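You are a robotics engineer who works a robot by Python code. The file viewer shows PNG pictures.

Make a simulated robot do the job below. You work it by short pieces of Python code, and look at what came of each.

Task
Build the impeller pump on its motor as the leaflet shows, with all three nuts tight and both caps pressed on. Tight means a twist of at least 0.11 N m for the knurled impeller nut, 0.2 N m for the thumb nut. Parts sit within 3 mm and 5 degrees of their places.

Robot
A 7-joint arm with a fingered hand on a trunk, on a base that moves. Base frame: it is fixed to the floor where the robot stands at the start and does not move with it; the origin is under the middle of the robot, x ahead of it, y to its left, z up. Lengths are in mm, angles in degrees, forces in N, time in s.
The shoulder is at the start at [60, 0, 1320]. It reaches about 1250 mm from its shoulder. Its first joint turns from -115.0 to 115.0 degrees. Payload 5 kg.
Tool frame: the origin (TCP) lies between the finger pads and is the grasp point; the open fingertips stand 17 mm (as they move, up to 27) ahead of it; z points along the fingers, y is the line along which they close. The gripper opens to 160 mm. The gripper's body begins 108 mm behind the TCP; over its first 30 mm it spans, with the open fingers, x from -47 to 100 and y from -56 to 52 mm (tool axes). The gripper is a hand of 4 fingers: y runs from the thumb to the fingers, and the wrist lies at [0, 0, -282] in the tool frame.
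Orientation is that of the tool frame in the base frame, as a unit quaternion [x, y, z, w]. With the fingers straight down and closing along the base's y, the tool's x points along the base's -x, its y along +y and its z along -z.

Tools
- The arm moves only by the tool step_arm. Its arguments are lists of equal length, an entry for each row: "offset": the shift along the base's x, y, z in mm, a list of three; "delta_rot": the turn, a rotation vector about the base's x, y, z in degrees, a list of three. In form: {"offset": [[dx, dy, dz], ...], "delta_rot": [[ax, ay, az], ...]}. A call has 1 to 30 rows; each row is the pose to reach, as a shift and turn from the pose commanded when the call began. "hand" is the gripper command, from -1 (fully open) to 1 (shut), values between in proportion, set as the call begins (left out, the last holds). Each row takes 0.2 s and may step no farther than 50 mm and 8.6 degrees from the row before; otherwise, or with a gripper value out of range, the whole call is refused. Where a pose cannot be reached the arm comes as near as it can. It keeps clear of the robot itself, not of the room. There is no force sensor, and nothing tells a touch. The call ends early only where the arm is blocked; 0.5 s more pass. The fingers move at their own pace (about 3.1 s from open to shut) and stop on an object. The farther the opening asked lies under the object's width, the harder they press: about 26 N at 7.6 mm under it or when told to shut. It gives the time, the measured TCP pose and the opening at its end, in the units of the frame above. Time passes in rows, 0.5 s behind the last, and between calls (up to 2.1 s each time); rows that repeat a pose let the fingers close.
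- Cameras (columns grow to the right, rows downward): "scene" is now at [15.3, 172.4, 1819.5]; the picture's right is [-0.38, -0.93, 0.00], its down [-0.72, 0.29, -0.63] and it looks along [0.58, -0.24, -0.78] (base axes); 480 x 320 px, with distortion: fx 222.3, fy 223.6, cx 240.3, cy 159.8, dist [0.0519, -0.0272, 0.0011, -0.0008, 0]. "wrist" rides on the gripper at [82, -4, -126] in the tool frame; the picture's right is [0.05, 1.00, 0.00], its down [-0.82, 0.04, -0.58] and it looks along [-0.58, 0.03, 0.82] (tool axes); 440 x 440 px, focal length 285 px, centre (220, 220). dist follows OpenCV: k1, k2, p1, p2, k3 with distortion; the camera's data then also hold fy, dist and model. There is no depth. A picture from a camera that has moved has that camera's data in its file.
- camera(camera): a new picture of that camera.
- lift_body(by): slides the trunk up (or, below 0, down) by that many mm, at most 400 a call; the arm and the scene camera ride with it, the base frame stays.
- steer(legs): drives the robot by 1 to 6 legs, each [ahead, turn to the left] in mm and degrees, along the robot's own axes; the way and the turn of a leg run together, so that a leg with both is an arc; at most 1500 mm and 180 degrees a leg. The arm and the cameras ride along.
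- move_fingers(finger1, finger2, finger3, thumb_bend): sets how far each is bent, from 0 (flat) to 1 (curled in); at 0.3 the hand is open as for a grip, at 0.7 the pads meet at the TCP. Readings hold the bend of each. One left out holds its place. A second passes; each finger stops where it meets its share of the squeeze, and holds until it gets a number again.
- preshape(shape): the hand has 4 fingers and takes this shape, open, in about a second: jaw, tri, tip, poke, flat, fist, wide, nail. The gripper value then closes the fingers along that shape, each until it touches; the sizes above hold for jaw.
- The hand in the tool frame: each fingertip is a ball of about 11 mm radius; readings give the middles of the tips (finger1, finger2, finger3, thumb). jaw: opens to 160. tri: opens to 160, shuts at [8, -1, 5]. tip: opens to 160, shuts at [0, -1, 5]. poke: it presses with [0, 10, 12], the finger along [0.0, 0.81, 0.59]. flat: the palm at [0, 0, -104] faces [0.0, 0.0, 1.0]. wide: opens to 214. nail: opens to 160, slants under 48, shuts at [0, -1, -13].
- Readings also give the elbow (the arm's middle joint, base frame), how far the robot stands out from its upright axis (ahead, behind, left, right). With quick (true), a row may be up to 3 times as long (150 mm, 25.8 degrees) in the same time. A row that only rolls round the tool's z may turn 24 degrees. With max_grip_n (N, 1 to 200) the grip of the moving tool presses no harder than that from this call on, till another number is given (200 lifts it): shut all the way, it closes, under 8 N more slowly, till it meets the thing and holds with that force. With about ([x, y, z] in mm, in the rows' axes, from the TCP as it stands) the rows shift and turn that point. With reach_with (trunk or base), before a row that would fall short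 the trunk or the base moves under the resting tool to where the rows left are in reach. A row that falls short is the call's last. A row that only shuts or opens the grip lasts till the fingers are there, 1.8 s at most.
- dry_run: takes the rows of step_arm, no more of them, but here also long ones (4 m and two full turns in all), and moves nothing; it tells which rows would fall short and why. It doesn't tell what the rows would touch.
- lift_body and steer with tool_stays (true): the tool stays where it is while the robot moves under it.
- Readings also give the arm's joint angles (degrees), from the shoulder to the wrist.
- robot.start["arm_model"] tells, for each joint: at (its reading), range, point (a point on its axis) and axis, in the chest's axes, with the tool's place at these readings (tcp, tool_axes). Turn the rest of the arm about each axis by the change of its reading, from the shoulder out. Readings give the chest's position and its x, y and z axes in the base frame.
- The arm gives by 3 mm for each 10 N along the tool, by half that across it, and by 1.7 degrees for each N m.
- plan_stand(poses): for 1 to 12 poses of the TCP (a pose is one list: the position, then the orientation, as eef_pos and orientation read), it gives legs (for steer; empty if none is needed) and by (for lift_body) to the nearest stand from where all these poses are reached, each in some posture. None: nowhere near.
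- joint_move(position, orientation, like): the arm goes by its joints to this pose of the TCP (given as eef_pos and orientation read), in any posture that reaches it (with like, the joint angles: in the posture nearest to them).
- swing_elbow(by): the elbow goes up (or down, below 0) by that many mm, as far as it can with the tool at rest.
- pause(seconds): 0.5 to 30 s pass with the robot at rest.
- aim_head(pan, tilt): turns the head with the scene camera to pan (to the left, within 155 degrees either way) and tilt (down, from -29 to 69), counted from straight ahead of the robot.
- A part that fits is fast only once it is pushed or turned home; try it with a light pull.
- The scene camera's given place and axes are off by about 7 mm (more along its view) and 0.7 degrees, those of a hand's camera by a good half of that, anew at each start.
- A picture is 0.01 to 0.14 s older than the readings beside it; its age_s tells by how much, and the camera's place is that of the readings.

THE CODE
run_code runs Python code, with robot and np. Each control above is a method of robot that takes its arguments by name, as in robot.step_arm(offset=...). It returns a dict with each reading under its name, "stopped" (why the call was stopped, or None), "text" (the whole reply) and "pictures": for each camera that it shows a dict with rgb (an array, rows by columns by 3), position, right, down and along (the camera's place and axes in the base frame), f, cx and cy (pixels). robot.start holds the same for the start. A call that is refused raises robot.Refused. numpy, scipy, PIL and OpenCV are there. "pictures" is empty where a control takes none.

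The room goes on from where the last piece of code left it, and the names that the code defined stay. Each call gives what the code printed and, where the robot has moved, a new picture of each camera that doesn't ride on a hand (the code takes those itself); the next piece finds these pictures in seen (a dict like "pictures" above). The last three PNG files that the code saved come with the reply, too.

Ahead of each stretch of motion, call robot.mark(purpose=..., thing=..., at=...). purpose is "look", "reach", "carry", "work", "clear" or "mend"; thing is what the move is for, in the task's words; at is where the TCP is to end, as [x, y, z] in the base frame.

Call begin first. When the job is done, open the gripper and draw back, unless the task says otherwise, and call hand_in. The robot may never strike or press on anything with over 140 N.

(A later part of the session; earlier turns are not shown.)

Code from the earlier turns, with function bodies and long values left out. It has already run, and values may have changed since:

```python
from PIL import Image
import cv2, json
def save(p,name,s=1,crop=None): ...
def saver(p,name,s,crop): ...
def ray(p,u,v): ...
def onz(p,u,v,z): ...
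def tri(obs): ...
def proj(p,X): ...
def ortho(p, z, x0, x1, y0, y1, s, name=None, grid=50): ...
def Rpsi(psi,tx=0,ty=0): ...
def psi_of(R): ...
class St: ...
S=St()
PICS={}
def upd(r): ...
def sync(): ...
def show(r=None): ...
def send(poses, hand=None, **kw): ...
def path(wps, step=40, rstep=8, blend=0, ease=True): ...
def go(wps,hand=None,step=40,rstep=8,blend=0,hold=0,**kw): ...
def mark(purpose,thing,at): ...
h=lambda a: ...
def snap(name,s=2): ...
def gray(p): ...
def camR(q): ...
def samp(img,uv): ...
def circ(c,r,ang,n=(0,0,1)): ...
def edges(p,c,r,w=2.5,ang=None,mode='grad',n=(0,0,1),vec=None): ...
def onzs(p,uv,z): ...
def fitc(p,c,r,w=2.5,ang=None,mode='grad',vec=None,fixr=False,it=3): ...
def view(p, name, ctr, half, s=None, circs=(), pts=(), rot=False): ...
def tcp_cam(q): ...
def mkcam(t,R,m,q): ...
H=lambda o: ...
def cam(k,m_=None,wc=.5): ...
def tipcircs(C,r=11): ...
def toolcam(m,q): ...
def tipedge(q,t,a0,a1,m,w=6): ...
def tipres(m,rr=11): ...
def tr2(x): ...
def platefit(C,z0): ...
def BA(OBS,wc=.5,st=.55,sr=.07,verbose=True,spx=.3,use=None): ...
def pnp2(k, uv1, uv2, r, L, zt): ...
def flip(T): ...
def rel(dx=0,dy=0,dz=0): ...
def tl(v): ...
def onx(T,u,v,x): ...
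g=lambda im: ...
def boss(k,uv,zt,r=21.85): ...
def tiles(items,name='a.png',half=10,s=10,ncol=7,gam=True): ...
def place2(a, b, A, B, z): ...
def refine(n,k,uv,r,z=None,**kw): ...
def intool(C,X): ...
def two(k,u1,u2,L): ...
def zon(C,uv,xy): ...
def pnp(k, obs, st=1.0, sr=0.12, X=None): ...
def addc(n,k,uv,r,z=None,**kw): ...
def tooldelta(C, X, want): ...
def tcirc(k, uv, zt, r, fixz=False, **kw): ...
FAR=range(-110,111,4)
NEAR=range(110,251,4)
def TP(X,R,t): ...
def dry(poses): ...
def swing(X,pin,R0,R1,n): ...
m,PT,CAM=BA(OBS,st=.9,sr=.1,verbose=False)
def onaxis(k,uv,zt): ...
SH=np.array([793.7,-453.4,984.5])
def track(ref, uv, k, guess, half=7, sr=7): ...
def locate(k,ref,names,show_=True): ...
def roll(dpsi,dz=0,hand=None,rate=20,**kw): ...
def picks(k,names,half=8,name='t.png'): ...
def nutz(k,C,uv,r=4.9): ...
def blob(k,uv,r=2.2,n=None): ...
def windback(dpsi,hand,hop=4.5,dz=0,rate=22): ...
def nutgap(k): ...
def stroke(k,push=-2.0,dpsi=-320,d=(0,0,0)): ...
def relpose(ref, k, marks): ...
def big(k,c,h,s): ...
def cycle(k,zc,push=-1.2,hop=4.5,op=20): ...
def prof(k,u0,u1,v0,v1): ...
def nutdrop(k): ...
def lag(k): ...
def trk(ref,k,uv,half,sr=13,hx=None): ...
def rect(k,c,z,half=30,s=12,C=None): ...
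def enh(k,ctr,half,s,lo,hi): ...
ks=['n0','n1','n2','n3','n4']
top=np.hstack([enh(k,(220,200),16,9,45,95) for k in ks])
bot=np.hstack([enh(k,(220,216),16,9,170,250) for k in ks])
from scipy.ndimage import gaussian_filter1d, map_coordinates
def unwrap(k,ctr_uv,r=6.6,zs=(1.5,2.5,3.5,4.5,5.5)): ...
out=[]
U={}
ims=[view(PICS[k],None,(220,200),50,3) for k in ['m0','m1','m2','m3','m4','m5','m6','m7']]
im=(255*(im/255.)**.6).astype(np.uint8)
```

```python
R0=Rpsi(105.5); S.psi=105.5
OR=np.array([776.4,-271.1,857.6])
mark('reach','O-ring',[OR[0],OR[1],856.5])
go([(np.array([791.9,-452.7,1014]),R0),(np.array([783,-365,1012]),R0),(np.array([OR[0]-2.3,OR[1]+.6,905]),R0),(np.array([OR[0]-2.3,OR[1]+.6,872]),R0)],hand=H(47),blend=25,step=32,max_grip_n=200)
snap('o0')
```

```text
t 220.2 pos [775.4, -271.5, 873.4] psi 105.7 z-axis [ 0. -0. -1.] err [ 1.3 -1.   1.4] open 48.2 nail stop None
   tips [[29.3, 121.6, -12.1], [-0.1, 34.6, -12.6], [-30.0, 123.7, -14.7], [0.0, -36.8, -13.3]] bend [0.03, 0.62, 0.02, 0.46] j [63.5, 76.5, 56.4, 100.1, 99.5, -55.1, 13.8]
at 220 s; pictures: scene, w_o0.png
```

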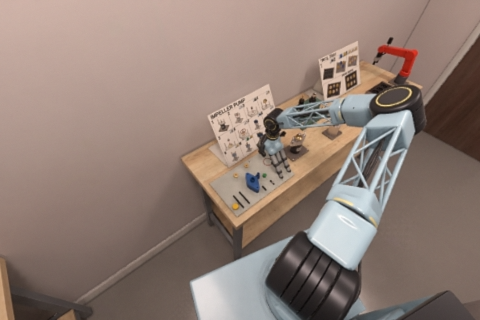

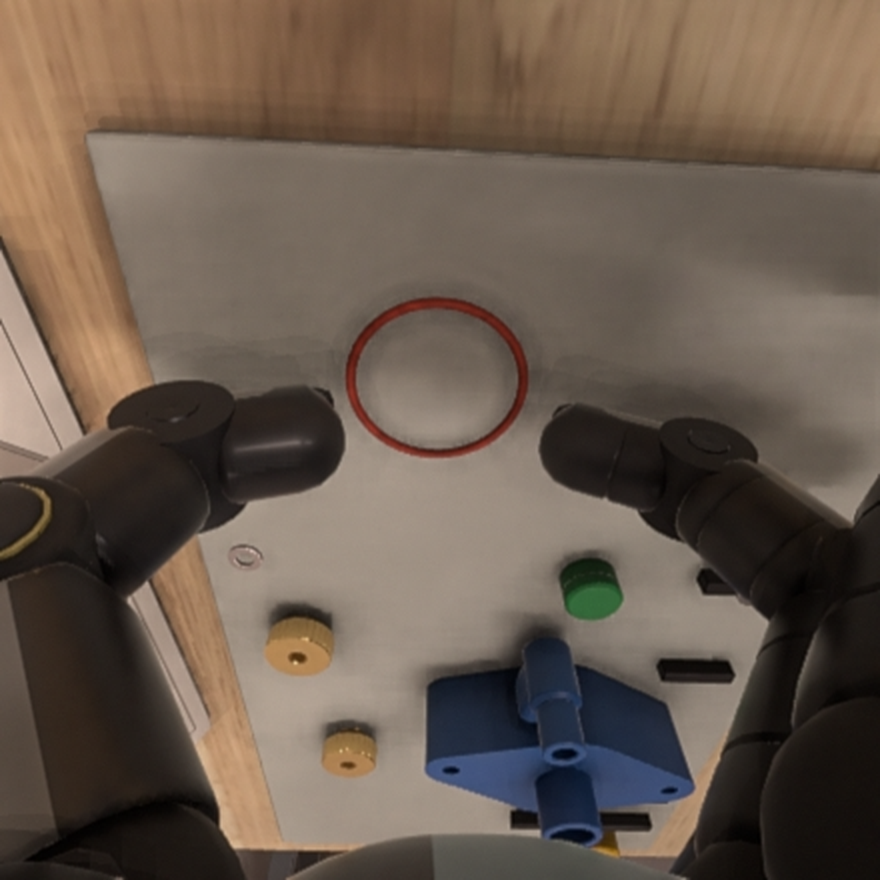

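```python
RED=dict(mode='ridge',vec=(1,-.7,-.7))
print(tcirc('o0',(218.5,188),15.5,24,**RED)); print(tcirc('o0',(218.5,188),15.5,24,fixz=True,**RED))
print(onaxis('o0',(165.5,195.5),1),onaxis('o0',(278,203),1))
im=view(PICS['o0'],None,(220,200),70,7); Image.fromarray((255*(im/255.)**.6).astype(np.uint8)).save('a.png')
```

```text
(array([ 0.98, -1.56, 13.23]), np.float64(24.0), 0.05, array([218.19, 192.2 ]))
(array([-0.32, -1.51, 15.5 ]), np.float64(24.4), 0.05, array([218.19, 192.2 ]))
[  4.7  -28.72   1.  ] [ 3.18 29.59  1.  ]
at 220 s; pictures: a.png
```

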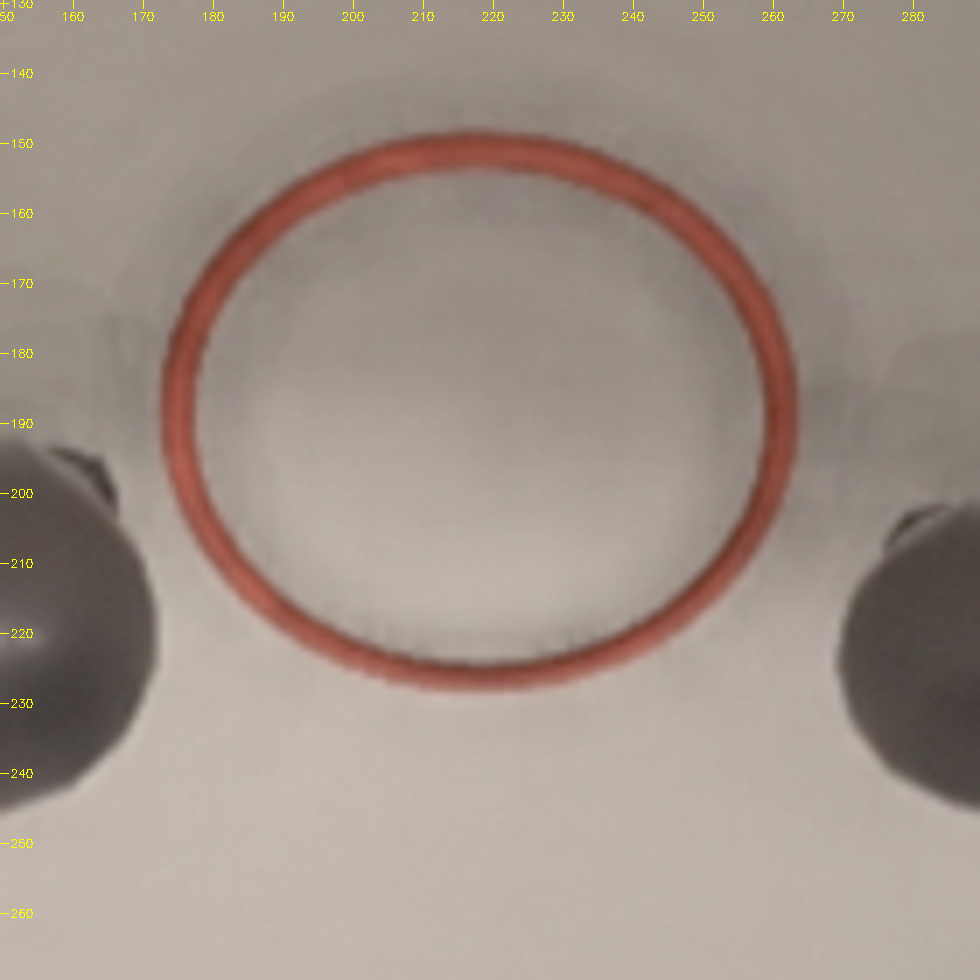

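```python
p=tl([0,-1.3,0]); 
go([(np.array([p[0],p[1],861]),R0),(np.array([p[0],p[1],855.5]),R0)],step=6)
snap('o1',0); print(tcirc('o1',(220,207),-1,24.3,**RED))
im=view(PICS['o1'],None,(220,205),70,7); Image.fromarray((255*(im/255.)**.6).astype(np.uint8)).save('a.png')
```

```text
t 221.5 pos [776.9, -271.3, 856.3] psi 105.7 z-axis [-0. -0. -1.] err [ 1.5 -1.1  0.8] open 48.2 nail stop None
   tips [[29.9, 119.5, -9.2], [-0.1, 34.6, -12.6], [-29.7, 124.9, -14.6], [0.0, -36.8, -13.3]] bend [0.06, 0.62, 0.02, 0.46] j [63.0, 78.3, 55.9, 99.1, 97.9, -55.0, 14.3]
(array([ 0.33,  0.56, -1.39]), np.float64(24.3), 0.09, array([222.15, 207.68]))
at 221 s; pictures: scene, a.png
```

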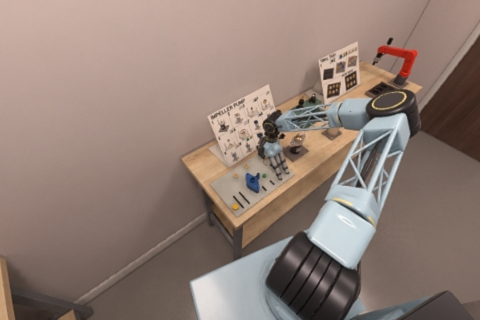

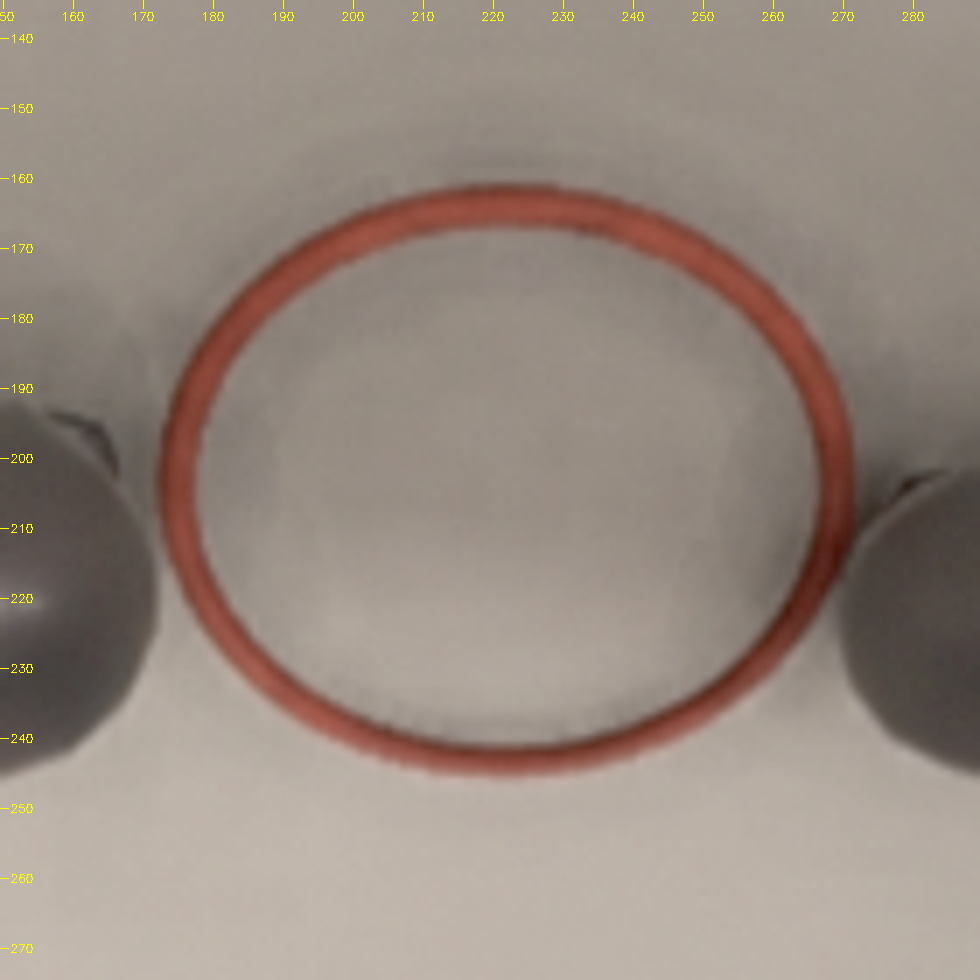

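```python
go([(rel(dz=-0.6),R0)],hand=1,max_grip_n=5,hold=3)
snap('o2',0); print(tcirc('o2',(220,207),-1,24.3,**RED))
im=view(PICS['o2'],None,(220,205),70,7); Image.fromarray((255*(im/255.)**.6).astype(np.uint8)).save('a.png')
```

```text
t 223.1 pos [774.0, -272.0, 858.0] psi 105.7 z-axis [-0.02 -0.01 -1.  ] err [-1.4 -1.8  3.1] open 40.0 nail stop None
   tips [[29.7, 112.9, -4.9], [-0.3, 32.6, -10.8], [-30.6, 111.6, -4.4], [-0.1, -34.4, -13.0]] bend [0.1, 0.64, 0.13, 0.5] j [62.6, 78.2, 55.8, 98.7, 98.5, -55.9, 14.0]
(array([ 0.27,  0.63, -0.85]), np.float64(24.29), 0.08, array([222.26, 207.2 ]))
at 223 s; pictures: scene, a.png
```

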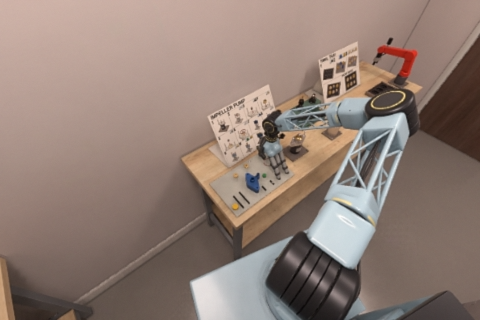

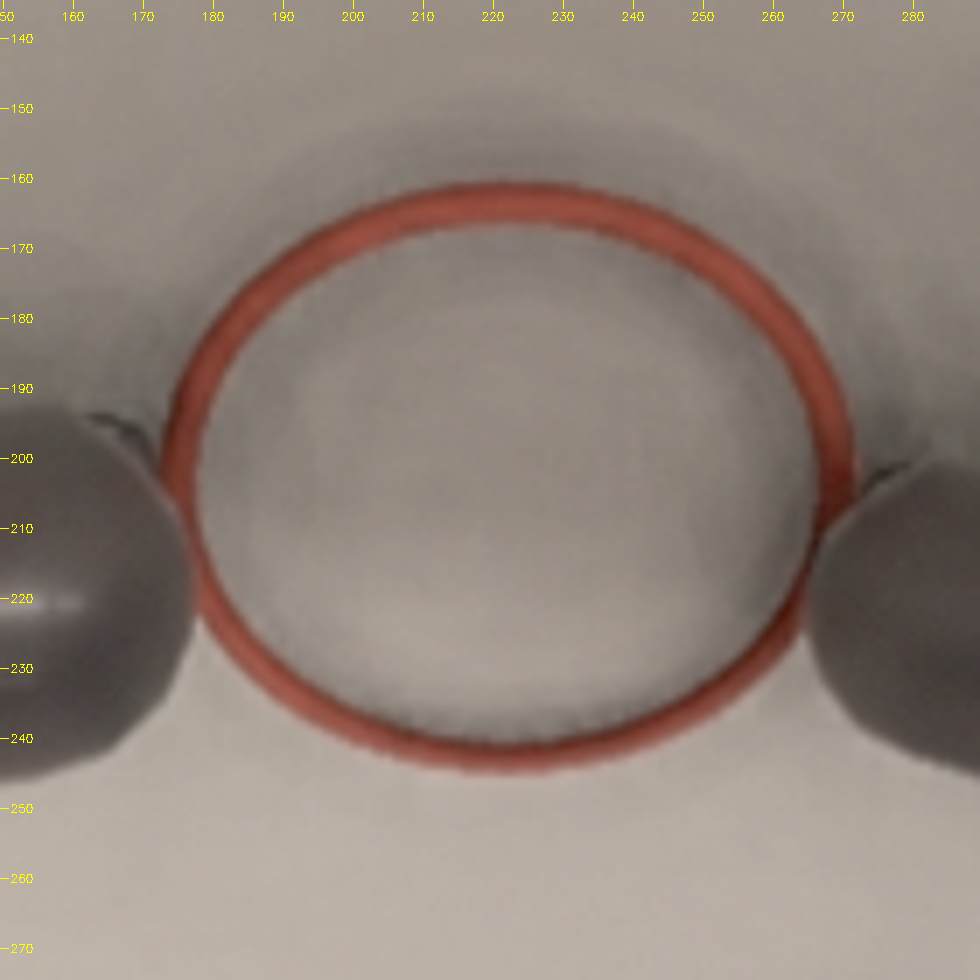

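```python
mark('carry','O-ring',[SH[0],SH[1],950])
go([(rel(dz=24),R0)],step=8)
snap('o3',0); print(tcirc('o3',(220,207),-1,24.3,**RED))
im=view(PICS['o3'],None,(220,205),70,7); Image.fromarray((255*(im/255.)**.6).astype(np.uint8)).save('a.png')
```

```text
t 224.3 pos [778.0, -271.4, 879.5] psi 105.8 z-axis [ 0. -0. -1.] err [ 2.6 -1.2  0.6] open 40.0 nail stop None
   tips [[30.2, 104.8, 0.1], [-0.3, 32.6, -10.8], [-30.5, 100.5, 1.9], [-0.1, -34.4, -13.0]] bend [0.16, 0.64, 0.22, 0.5] j [63.6, 76.6, 57.1, 100.0, 99.5, -55.8, 13.7]
(array([ 0.53,  0.62, -1.04]), np.float64(24.3), 0.09, array([222.27, 206.99]))
at 224 s; pictures: scene, a.png
```

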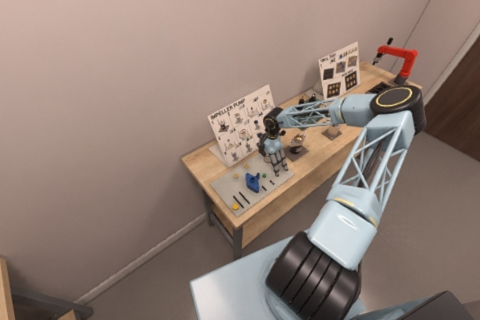

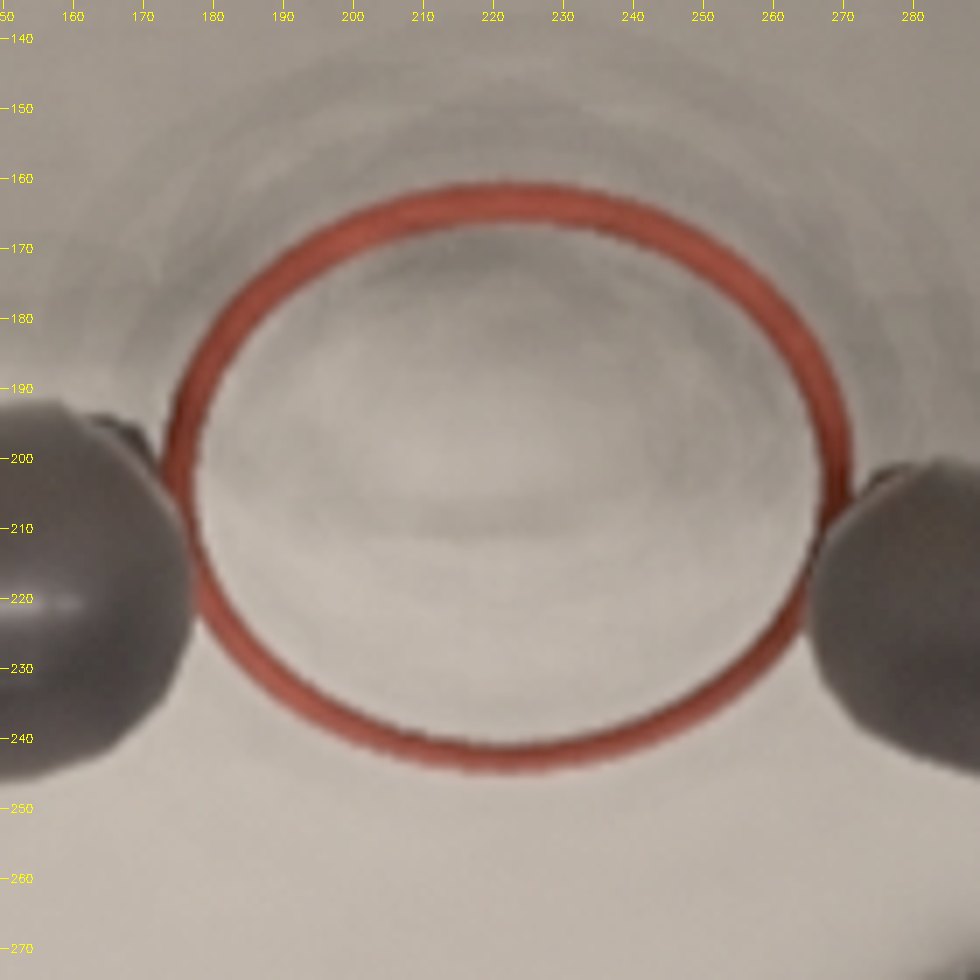

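```python
go([(np.array([777,-280,960]),R0),(np.array([783,-350,1012]),R0),(np.array([792.2,-451.8,1012]),R0),(np.array([792.2,-451.8,976]),R0)],blend=22,step=30)
snap('o4'); print(tcirc('o4',(220,207),-1,24.3,**RED))
print(FAR,NEAR)
```

```text
t 227.1 pos [793.7, -453.8, 975.9] psi 105.8 z-axis [ 0.  0. -1.] err [ 1.5 -2.  -0.1] open 40.0 nail stop None
   tips [[30.2, 104.8, 0.1], [-0.3, 32.6, -10.8], [-30.5, 100.5, 1.9], [-0.1, -34.4, -13.0]] bend [0.16, 0.64, 0.22, 0.5] j [71.1, 75.0, 63.3, 83.5, 109.7, -66.2, -11.1]
(array([ 0.81,  0.67, -1.55]), np.float64(24.3), 0.14, array([222.41, 207.08]))
range(-110, 111, 4) range(110, 251, 4)
at 227 s; pictures: scene, w_o4.png
```

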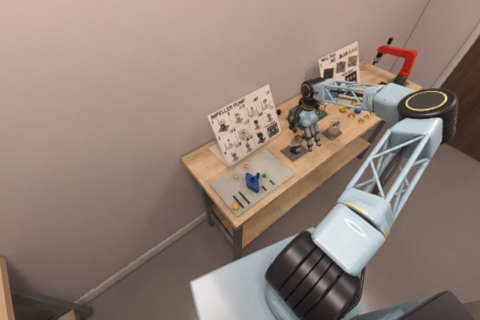

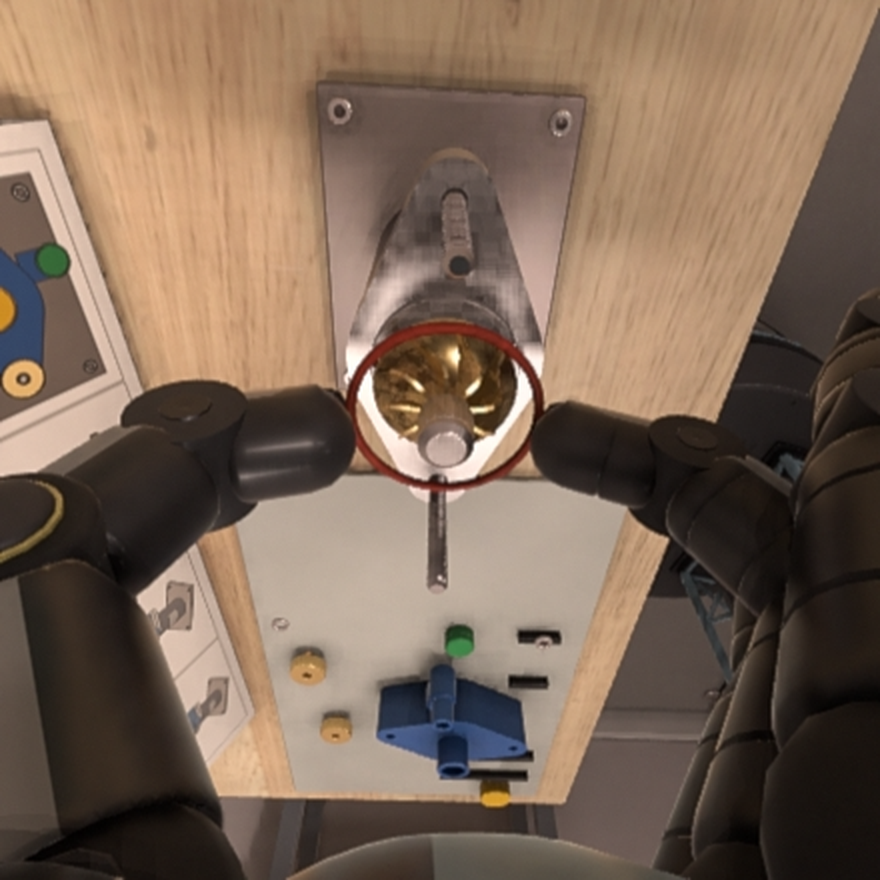

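```python
C=locate('o4','h5',['sR','sL','bs3','green','tnutA'],False)
C=CAM['o4']; print(C['tcp'],intool(C,[SH[0],SH[1],976.5]))
print(tcirc('o4',(222.5,222),976.5-990.8,5,fixz=True))
T=toolcam(m,PICS['o4'])
im=view(T if 'rgb' in T else PICS['o4'],None,(222,200),60,8,circs=[((0.6,0.65,-1.2),24.3)]); Image.fromarray((255*(im/255.)**.7).astype(np.uint8)).save('a.png')
print(tcirc('o4',(222,190),16.5,20.4,fixz=True,ang=range(-110,-40,4)), )
```

```text
pnp o4 tcp [ 794.06 -453.66  976.38] d [ 0.73  0.4   0.59 -0.01 -0.03  0.01] res [[0.3, 0.1], [-0.6, 0.0], [-0.3, -0.2], [-0.0, 0.4], [0.2, -0.2]]
[ 794.06 -453.66  976.38] [-0.35  0.27 -0.12]
(array([ -0.91,   0.86, -14.3 ]), np.float64(4.99), 0.08, array([222.85, 224.47]))
(array([-2.06,  1.6 , 16.5 ]), np.float64(21.49), 0.04, array([223.46, 194.2 ]))
at 227 s; pictures: a.png
```

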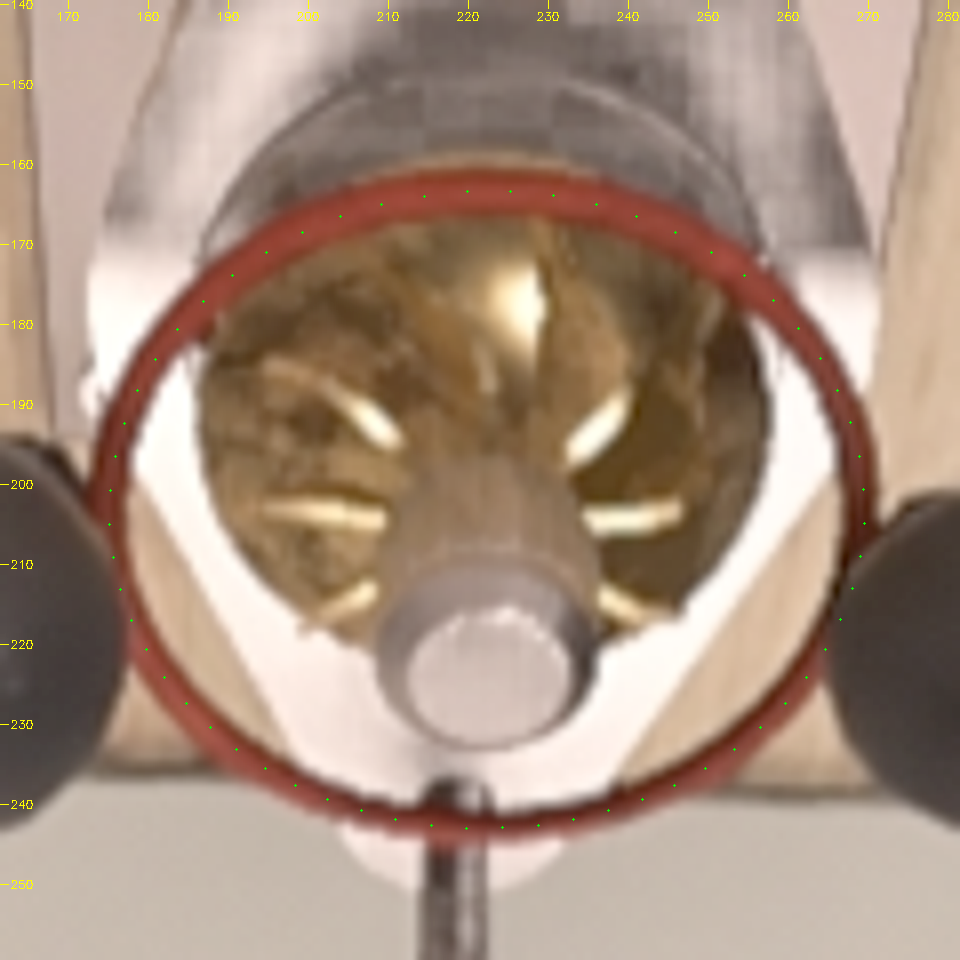

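```python
p=tl([-1.0,-0.1,0])
go([(np.array([p[0],p[1],966]),R0),(np.array([p[0],p[1],954.5]),R0)],step=6)
snap('o5',0); print(tcirc('o5',(220,207),-1,24.3,**RED))
z=S.p[2]; print(tcirc('o5',onaxis and tuple(proj(toolcam(m,PICS['o5']),[0,0.6,z-990.8])[0]),z-990.8,5,fixz=True))
C=locate('o5','h5',['sR','sL','bs3','green','tnutA'],False); C=CAM['o5']; print(intool(C,[SH[0],SH[1],952.5]))
im=view(PICS['o5'],None,(222,205),60,8); Image.fromarray((255*(im/255.)**.7).astype(np.uint8)).save('a.png')
```

```text
t 228.6 pos [793.4, -451.9, 954.8] psi 105.8 z-axis [ 0. -0. -1.] err [ 1.4 -1.1  0.3] open 40.0 nail stop None
   tips [[30.2, 104.8, 0.1], [-0.3, 32.6, -10.8], [-30.5, 100.5, 1.9], [-0.1, -34.4, -13.0]] bend [0.16, 0.64, 0.22, 0.5] j [70.7, 76.1, 62.1, 83.6, 108.7, -64.8, -10.5]
(array([ 1.36,  0.51, -2.45]), np.float64(24.32), 0.1, array([222.18, 207.12]))
(array([  0.01,  -0.34, -36.  ]), np.float64(5.09), 0.16, array([220.65, 253.4 ]))
weak sL 0.5928746461868286
pnp o5 tcp [ 792.7  -453.01  955.36] d [ 0.14 -1.34  0.31 -0.01 -0.14  0.03] res [[0.2, 0.1], [-0.6, -0.5], [0.0, 0.6], [0.0, -0.2]]
[ 0.64 -0.84  2.86]
at 229 s; pictures: scene, a.png
```

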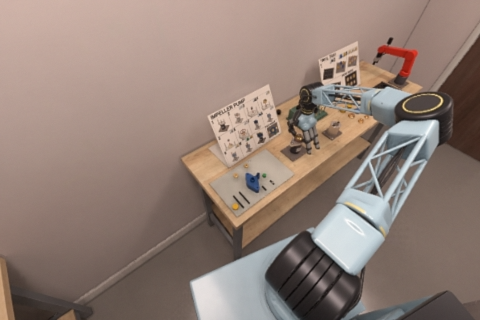

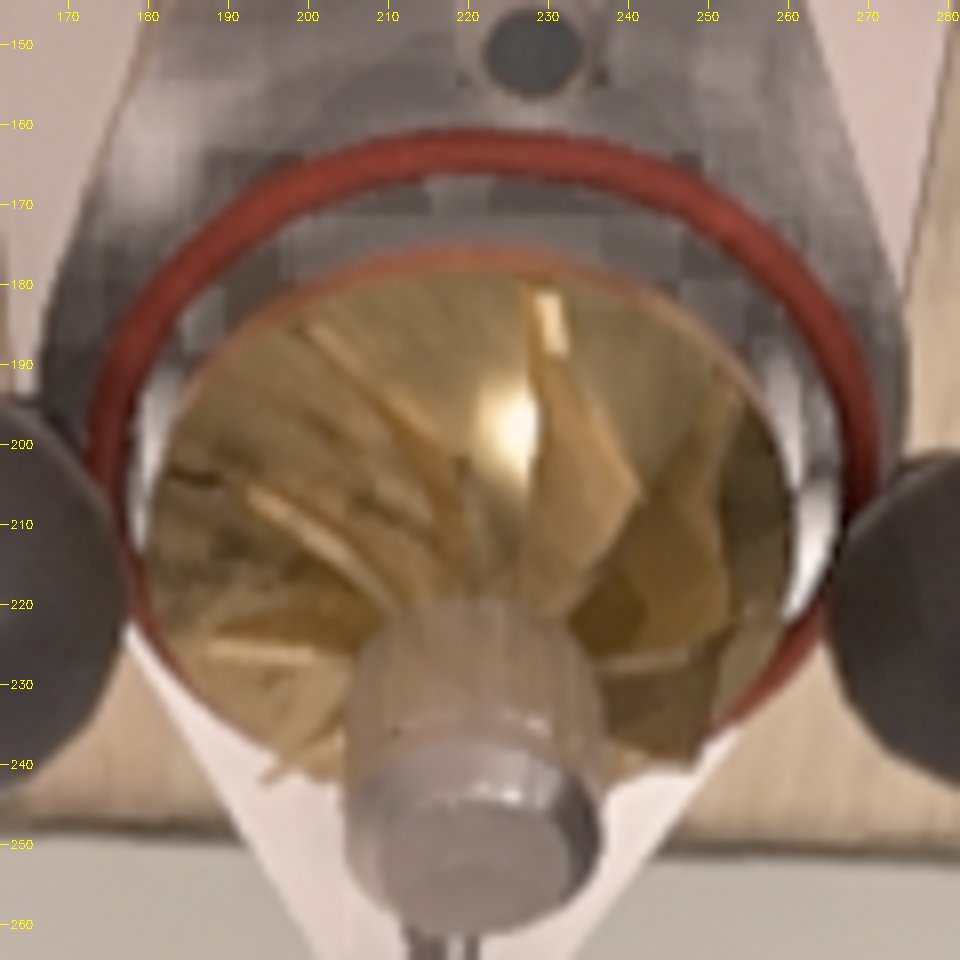

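```python
p=tl([0,-0.9,0])
go([(np.array([p[0],p[1],952.5]),R0),(np.array([p[0],p[1],948]),R0)],step=2.5)
snap('o6',0); print(tcirc('o6',(220,207),-1,24.3,ang=FAR,fixz=True,fixr=True,**RED))
z=S.p[2]; print(tcirc('o6',onaxis and tuple(proj(toolcam(m,PICS['o6']),[0,0.6,z-990.8])[0]),z-990.8,5,fixz=True))
im=view(PICS['o6'],None,(222,205),60,8); Image.fromarray((255*(im/255.)**.7).astype(np.uint8)).save('a.png')
```

```text
t 229.6 pos [794.1, -451.3, 949.1] psi 105.8 z-axis [ 0. -0. -1.] err [ 1.2 -0.7  1.1] open 40.2 nail stop None
   tips [[30.2, 104.8, 0.1], [-0.3, 32.6, -10.8], [-30.5, 100.5, 1.9], [-0.1, -34.4, -13.0]] bend [0.16, 0.64, 0.22, 0.5] j [70.5, 76.6, 61.8, 83.3, 108.4, -64.5, -10.5]
(array([ 1.95,  0.75, -1.  ]), 24.3, 0.2, array([222.68, 204.64]))
(array([ -0.88,   0.99, -41.7 ]), np.float64(5.11), 0.12, array([223.87, 264.71]))
at 230 s; pictures: scene, a.png
```

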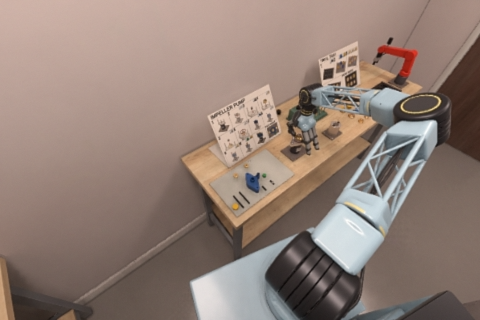

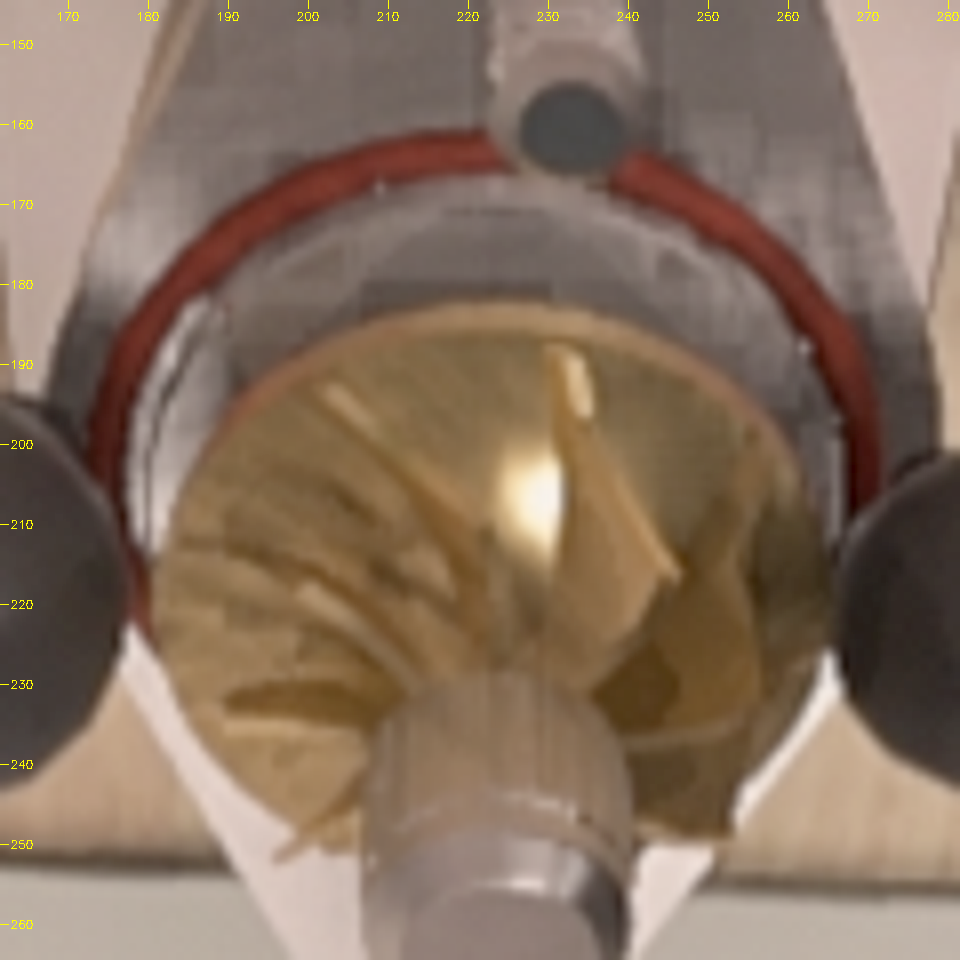

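```python
mark('clear','O-ring',[778,-402,1015])
go([(S.cp,R0)],hand=H(48),max_grip_n=200)
go([(rel(dz=22),R0),(np.array([792.5,-451,1010]),R0),(np.array([778,-402,1018]),R0)],step=22,blend=10)
snap('o7')
im=view(PICS['o7'],None,tuple(proj(cam('o7'),[SH[0],SH[1],950])[0]),50,9,circs=[((SH[0],SH[1],948.8),24.3)]); Image.fromarray((255*(im/255.)**.7).astype(np.uint8)).save('a.png')
```

```text
t 230.9 pos [793.8, -452.9, 948.4] psi 105.8 z-axis [ 0. -0. -1.] err [ 0.9 -2.3  0.4] open 49.2 nail stop None
   tips [[29.9, 118.6, -10.1], [0.2, 35.4, -10.9], [-29.4, 121.1, -11.6], [0.3, -36.4, -12.7]] bend [0.06, 0.62, 0.05, 0.45] j [70.5, 76.6, 61.8, 83.3, 108.4, -64.5, -10.5]
t 232.7 pos [779.1, -404.9, 1018.1] psi 105.6 z-axis [ 0. -0. -1.] err [ 1.1 -2.9  0.1] open 48.4 nail stop None
   tips [[30.0, 124.1, -15.1], [0.5, 35.5, -11.6], [-30.9, 121.5, -12.0], [0.3, -36.4, -12.7]] bend [0.01, 0.62, 0.03, 0.45] j [72.4, 70.3, 65.2, 91.7, 110.7, -66.0, -5.0]
at 233 s; pictures: scene, w_o7.png, a.png
```

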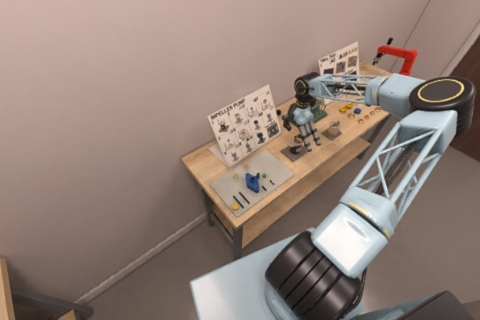

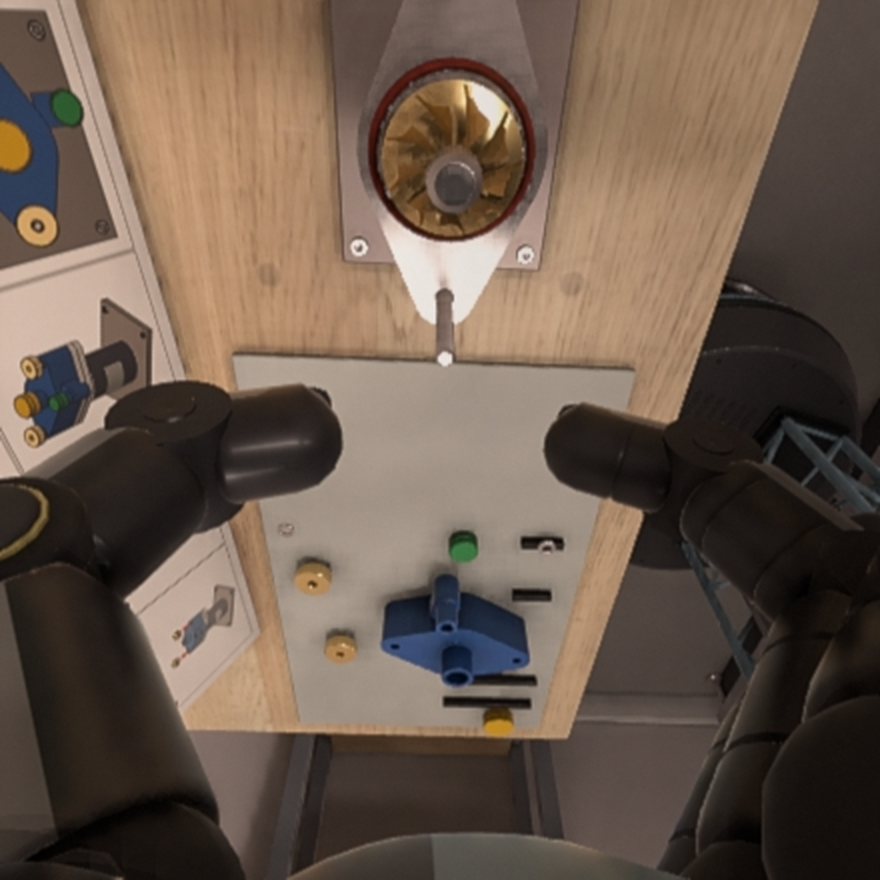

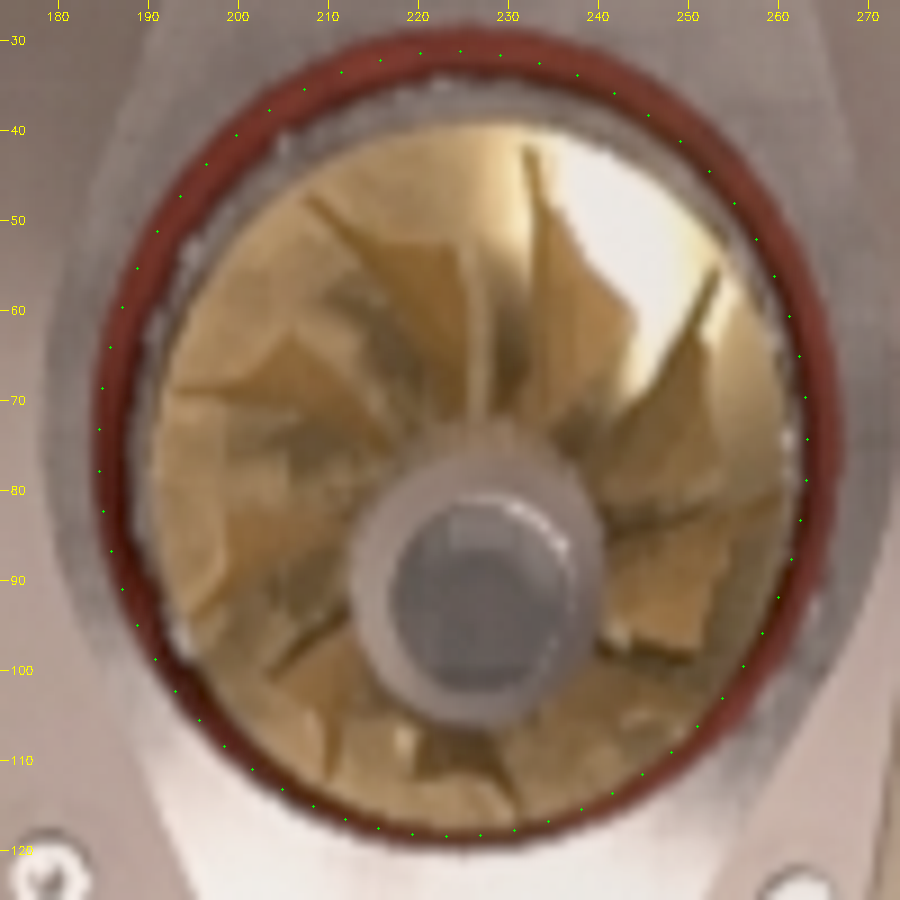

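```python
ims=[]
for k,ctr in [('o0',(278,372)),('o7',(228,318))]:
    im=view(PICS[k],None,ctr,72 if k=='o0' else 48,6 if k=='o0' else 9); ims.append((255*(im/255.)**.6).astype(np.uint8))
Image.fromarray(np.hstack(ims)).save('a.png')
im=view(PICS['o7'],None,(50,130),110,4); Image.fromarray(im).save('b.png')
```

```text
at 233 s; pictures: a.png, b.png
```

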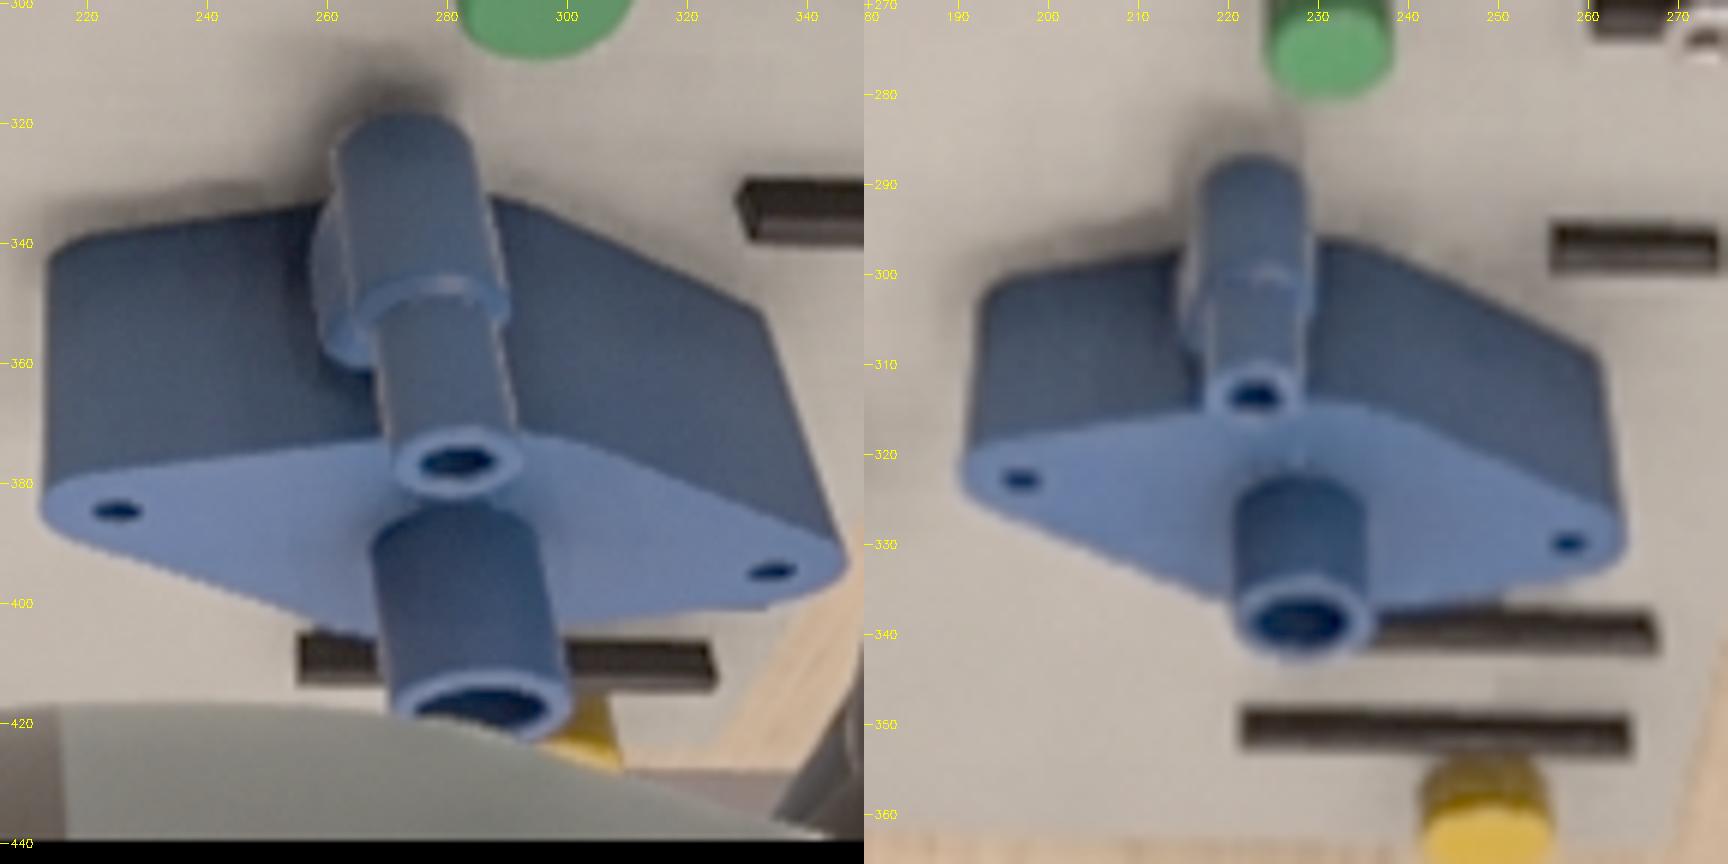

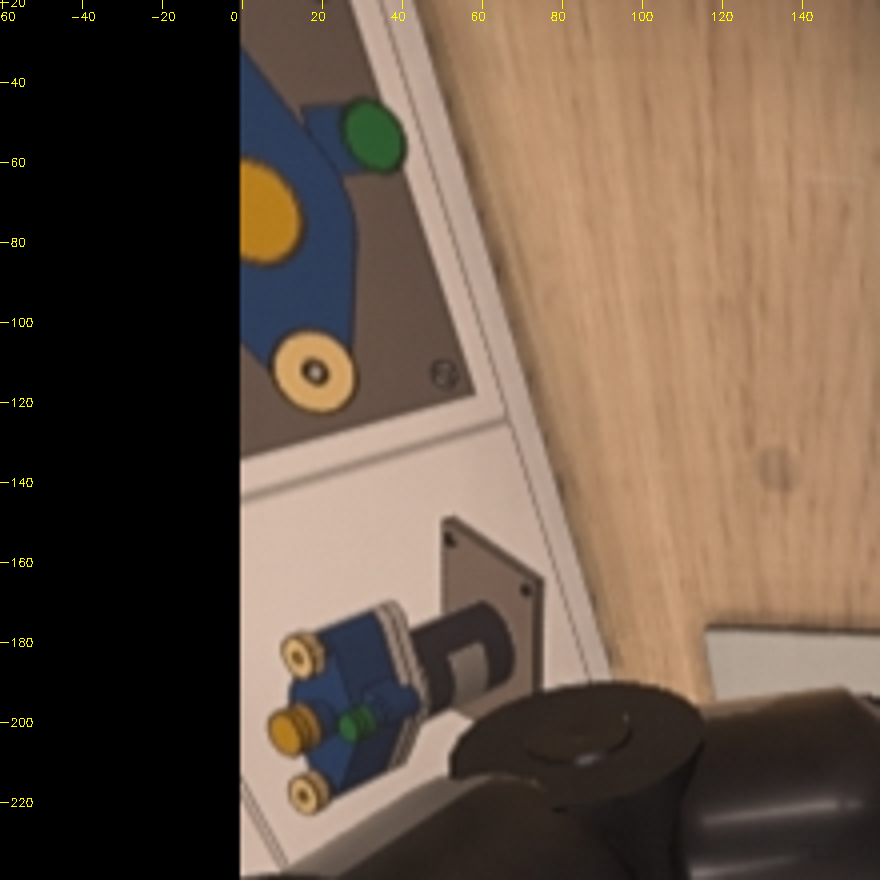

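```python
C0=cam('o0'); C7=cam('o7')
for n,a,b in [('h1',(225,384.6),(197,322.9)),('h2',(334.3,394.6),(258,330)),('outlet',(281.8,376.4),(222.8,313.6)),('inlet',(286.2,417.8),(228.3,338.6))]:
    print(n,tri([(C0,*a),(C7,*b)]), onz(C7,*b,{'h':890.5,'o':902.5,'i':910.5}[n[0]]))
```

```text
h1 (array([ 719.12, -119.34,  886.98]), [0.1, 0.1]) [ 720.36 -124.24  890.5 ]
h2 (array([ 626.99, -133.68,  887.94]), [0.4, 0.4]) [ 628.78 -136.63  890.5 ]
outlet (array([ 696.07, -170.43,  900.51]), [0.4, 0.4]) [ 697.08 -172.42  902.5 ]
inlet (array([ 673.4 , -128.4 ,  908.38]), [0.3, 0.3]) [ 674.69 -131.24  910.5 ]
at 233 s; pictures: none, as the robot has not moved
```

```python
CI=np.array([674.8,-130.8,910.5]); R1=Rpsi(187.7)
wp=[(np.array([CI[0]+8,CI[1]-28,975]),R1),(np.array([CI[0]-1.5,CI[1]+1,945]),R1),(np.array([CI[0]-1.5,CI[1]+1,922]),R1)]
dry(wp)
mark('reach','blue casing',[CI[0],CI[1],905.5])
go(wp,hand=H(26),blend=15,step=30,max_grip_n=200); S.psi=187.7
snap('p0')
```

```text
every row is in reach
fingertips at the last pose, as now bent (base frame): [[721.0, -251.0, 938.0], [680.0, -165.0, 935.0], [662.0, -256.0, 935.0], [670.0, -94.0, 936.0]]
t 235.9 pos [673.1, -132.3, 923.5] psi -172.4 z-axis [-0.  0. -1.] err [-0.2 -2.5  1.5] open 25.5 nail stop None
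   tips [[30.0, 124.1, -15.1], [1.1, 23.7, -12.0], [-29.9, 124.6, -15.1], [0.0, -26.3, -14.1]] bend [0.01, 0.69, 0.02, 0.53] j [66.2, 75.0, 64.6, 123.0, 89.6, -60.8, -44.1]
at 236 s; pictures: scene, w_p0.png
```

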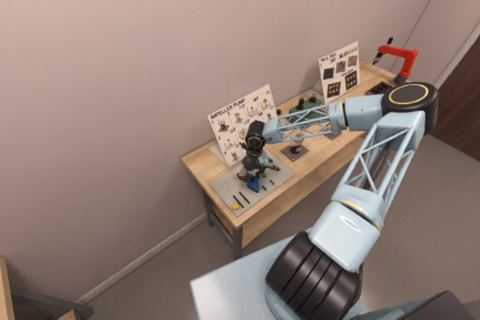

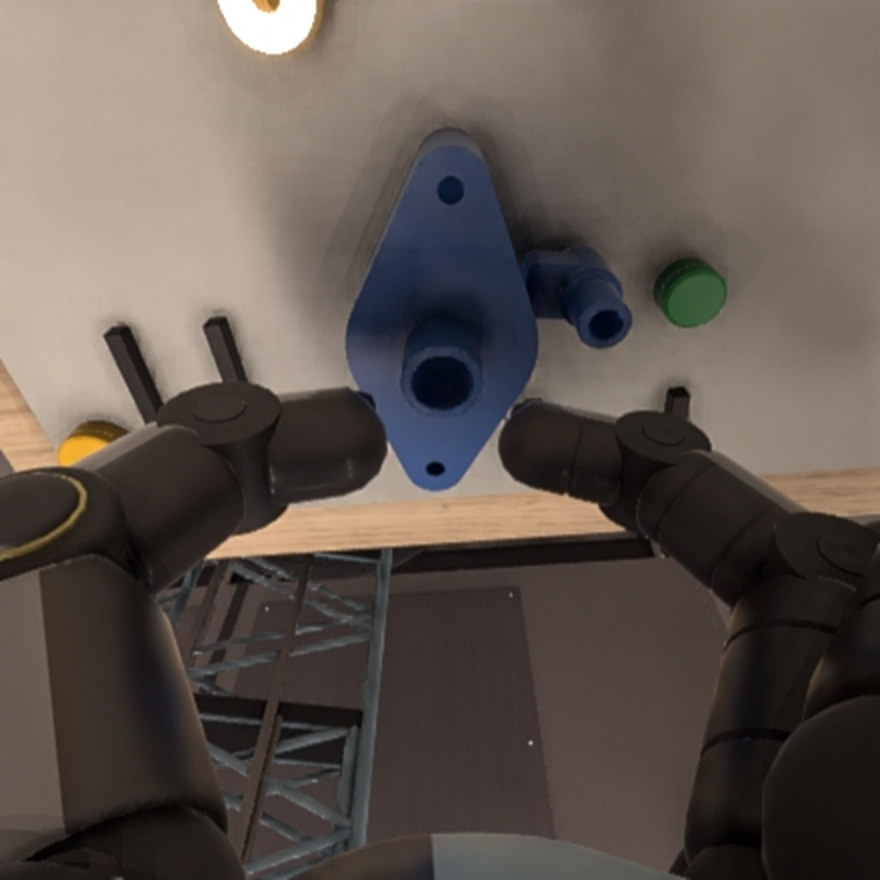

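```python
print(tcirc('p0',(225.3,95),33,3.35,fixz=True)); print(tcirc('p0',(217.5,234),33,3.35,fixz=True))
print(tcirc('p0',(220.7,191),13,8.5,fixz=True)); print(tcirc('p0',(220.7,191),13,11,fixz=True)); print(tcirc('p0',(302.5,163),21,4.7,fixz=True))
im=view(PICS['p0'],None,(245,160),100,5); Image.fromarray((255*(im/255.)**.55).astype(np.uint8)).save('a.png')
```

```text
(array([47.78, -0.47, 33.  ]), np.float64(3.46), 0.05, array([224.86,  94.8 ]))
(array([-44.34,  -0.08,  33.  ]), np.float64(3.14), 0.08, array([217.21, 233.97]))
(array([ 1.6 , -0.26, 13.  ]), np.float64(8.65), 0.12, array([220.59, 191.55]))
(array([ 1.75, -0.35, 13.  ]), np.float64(11.52), 0.14, array([220.45, 191.3 ]))
(array([17.9 , 43.94, 21.  ]), np.float64(4.55), 0.17, array([302.34, 162.12]))
at 236 s; pictures: a.png
```

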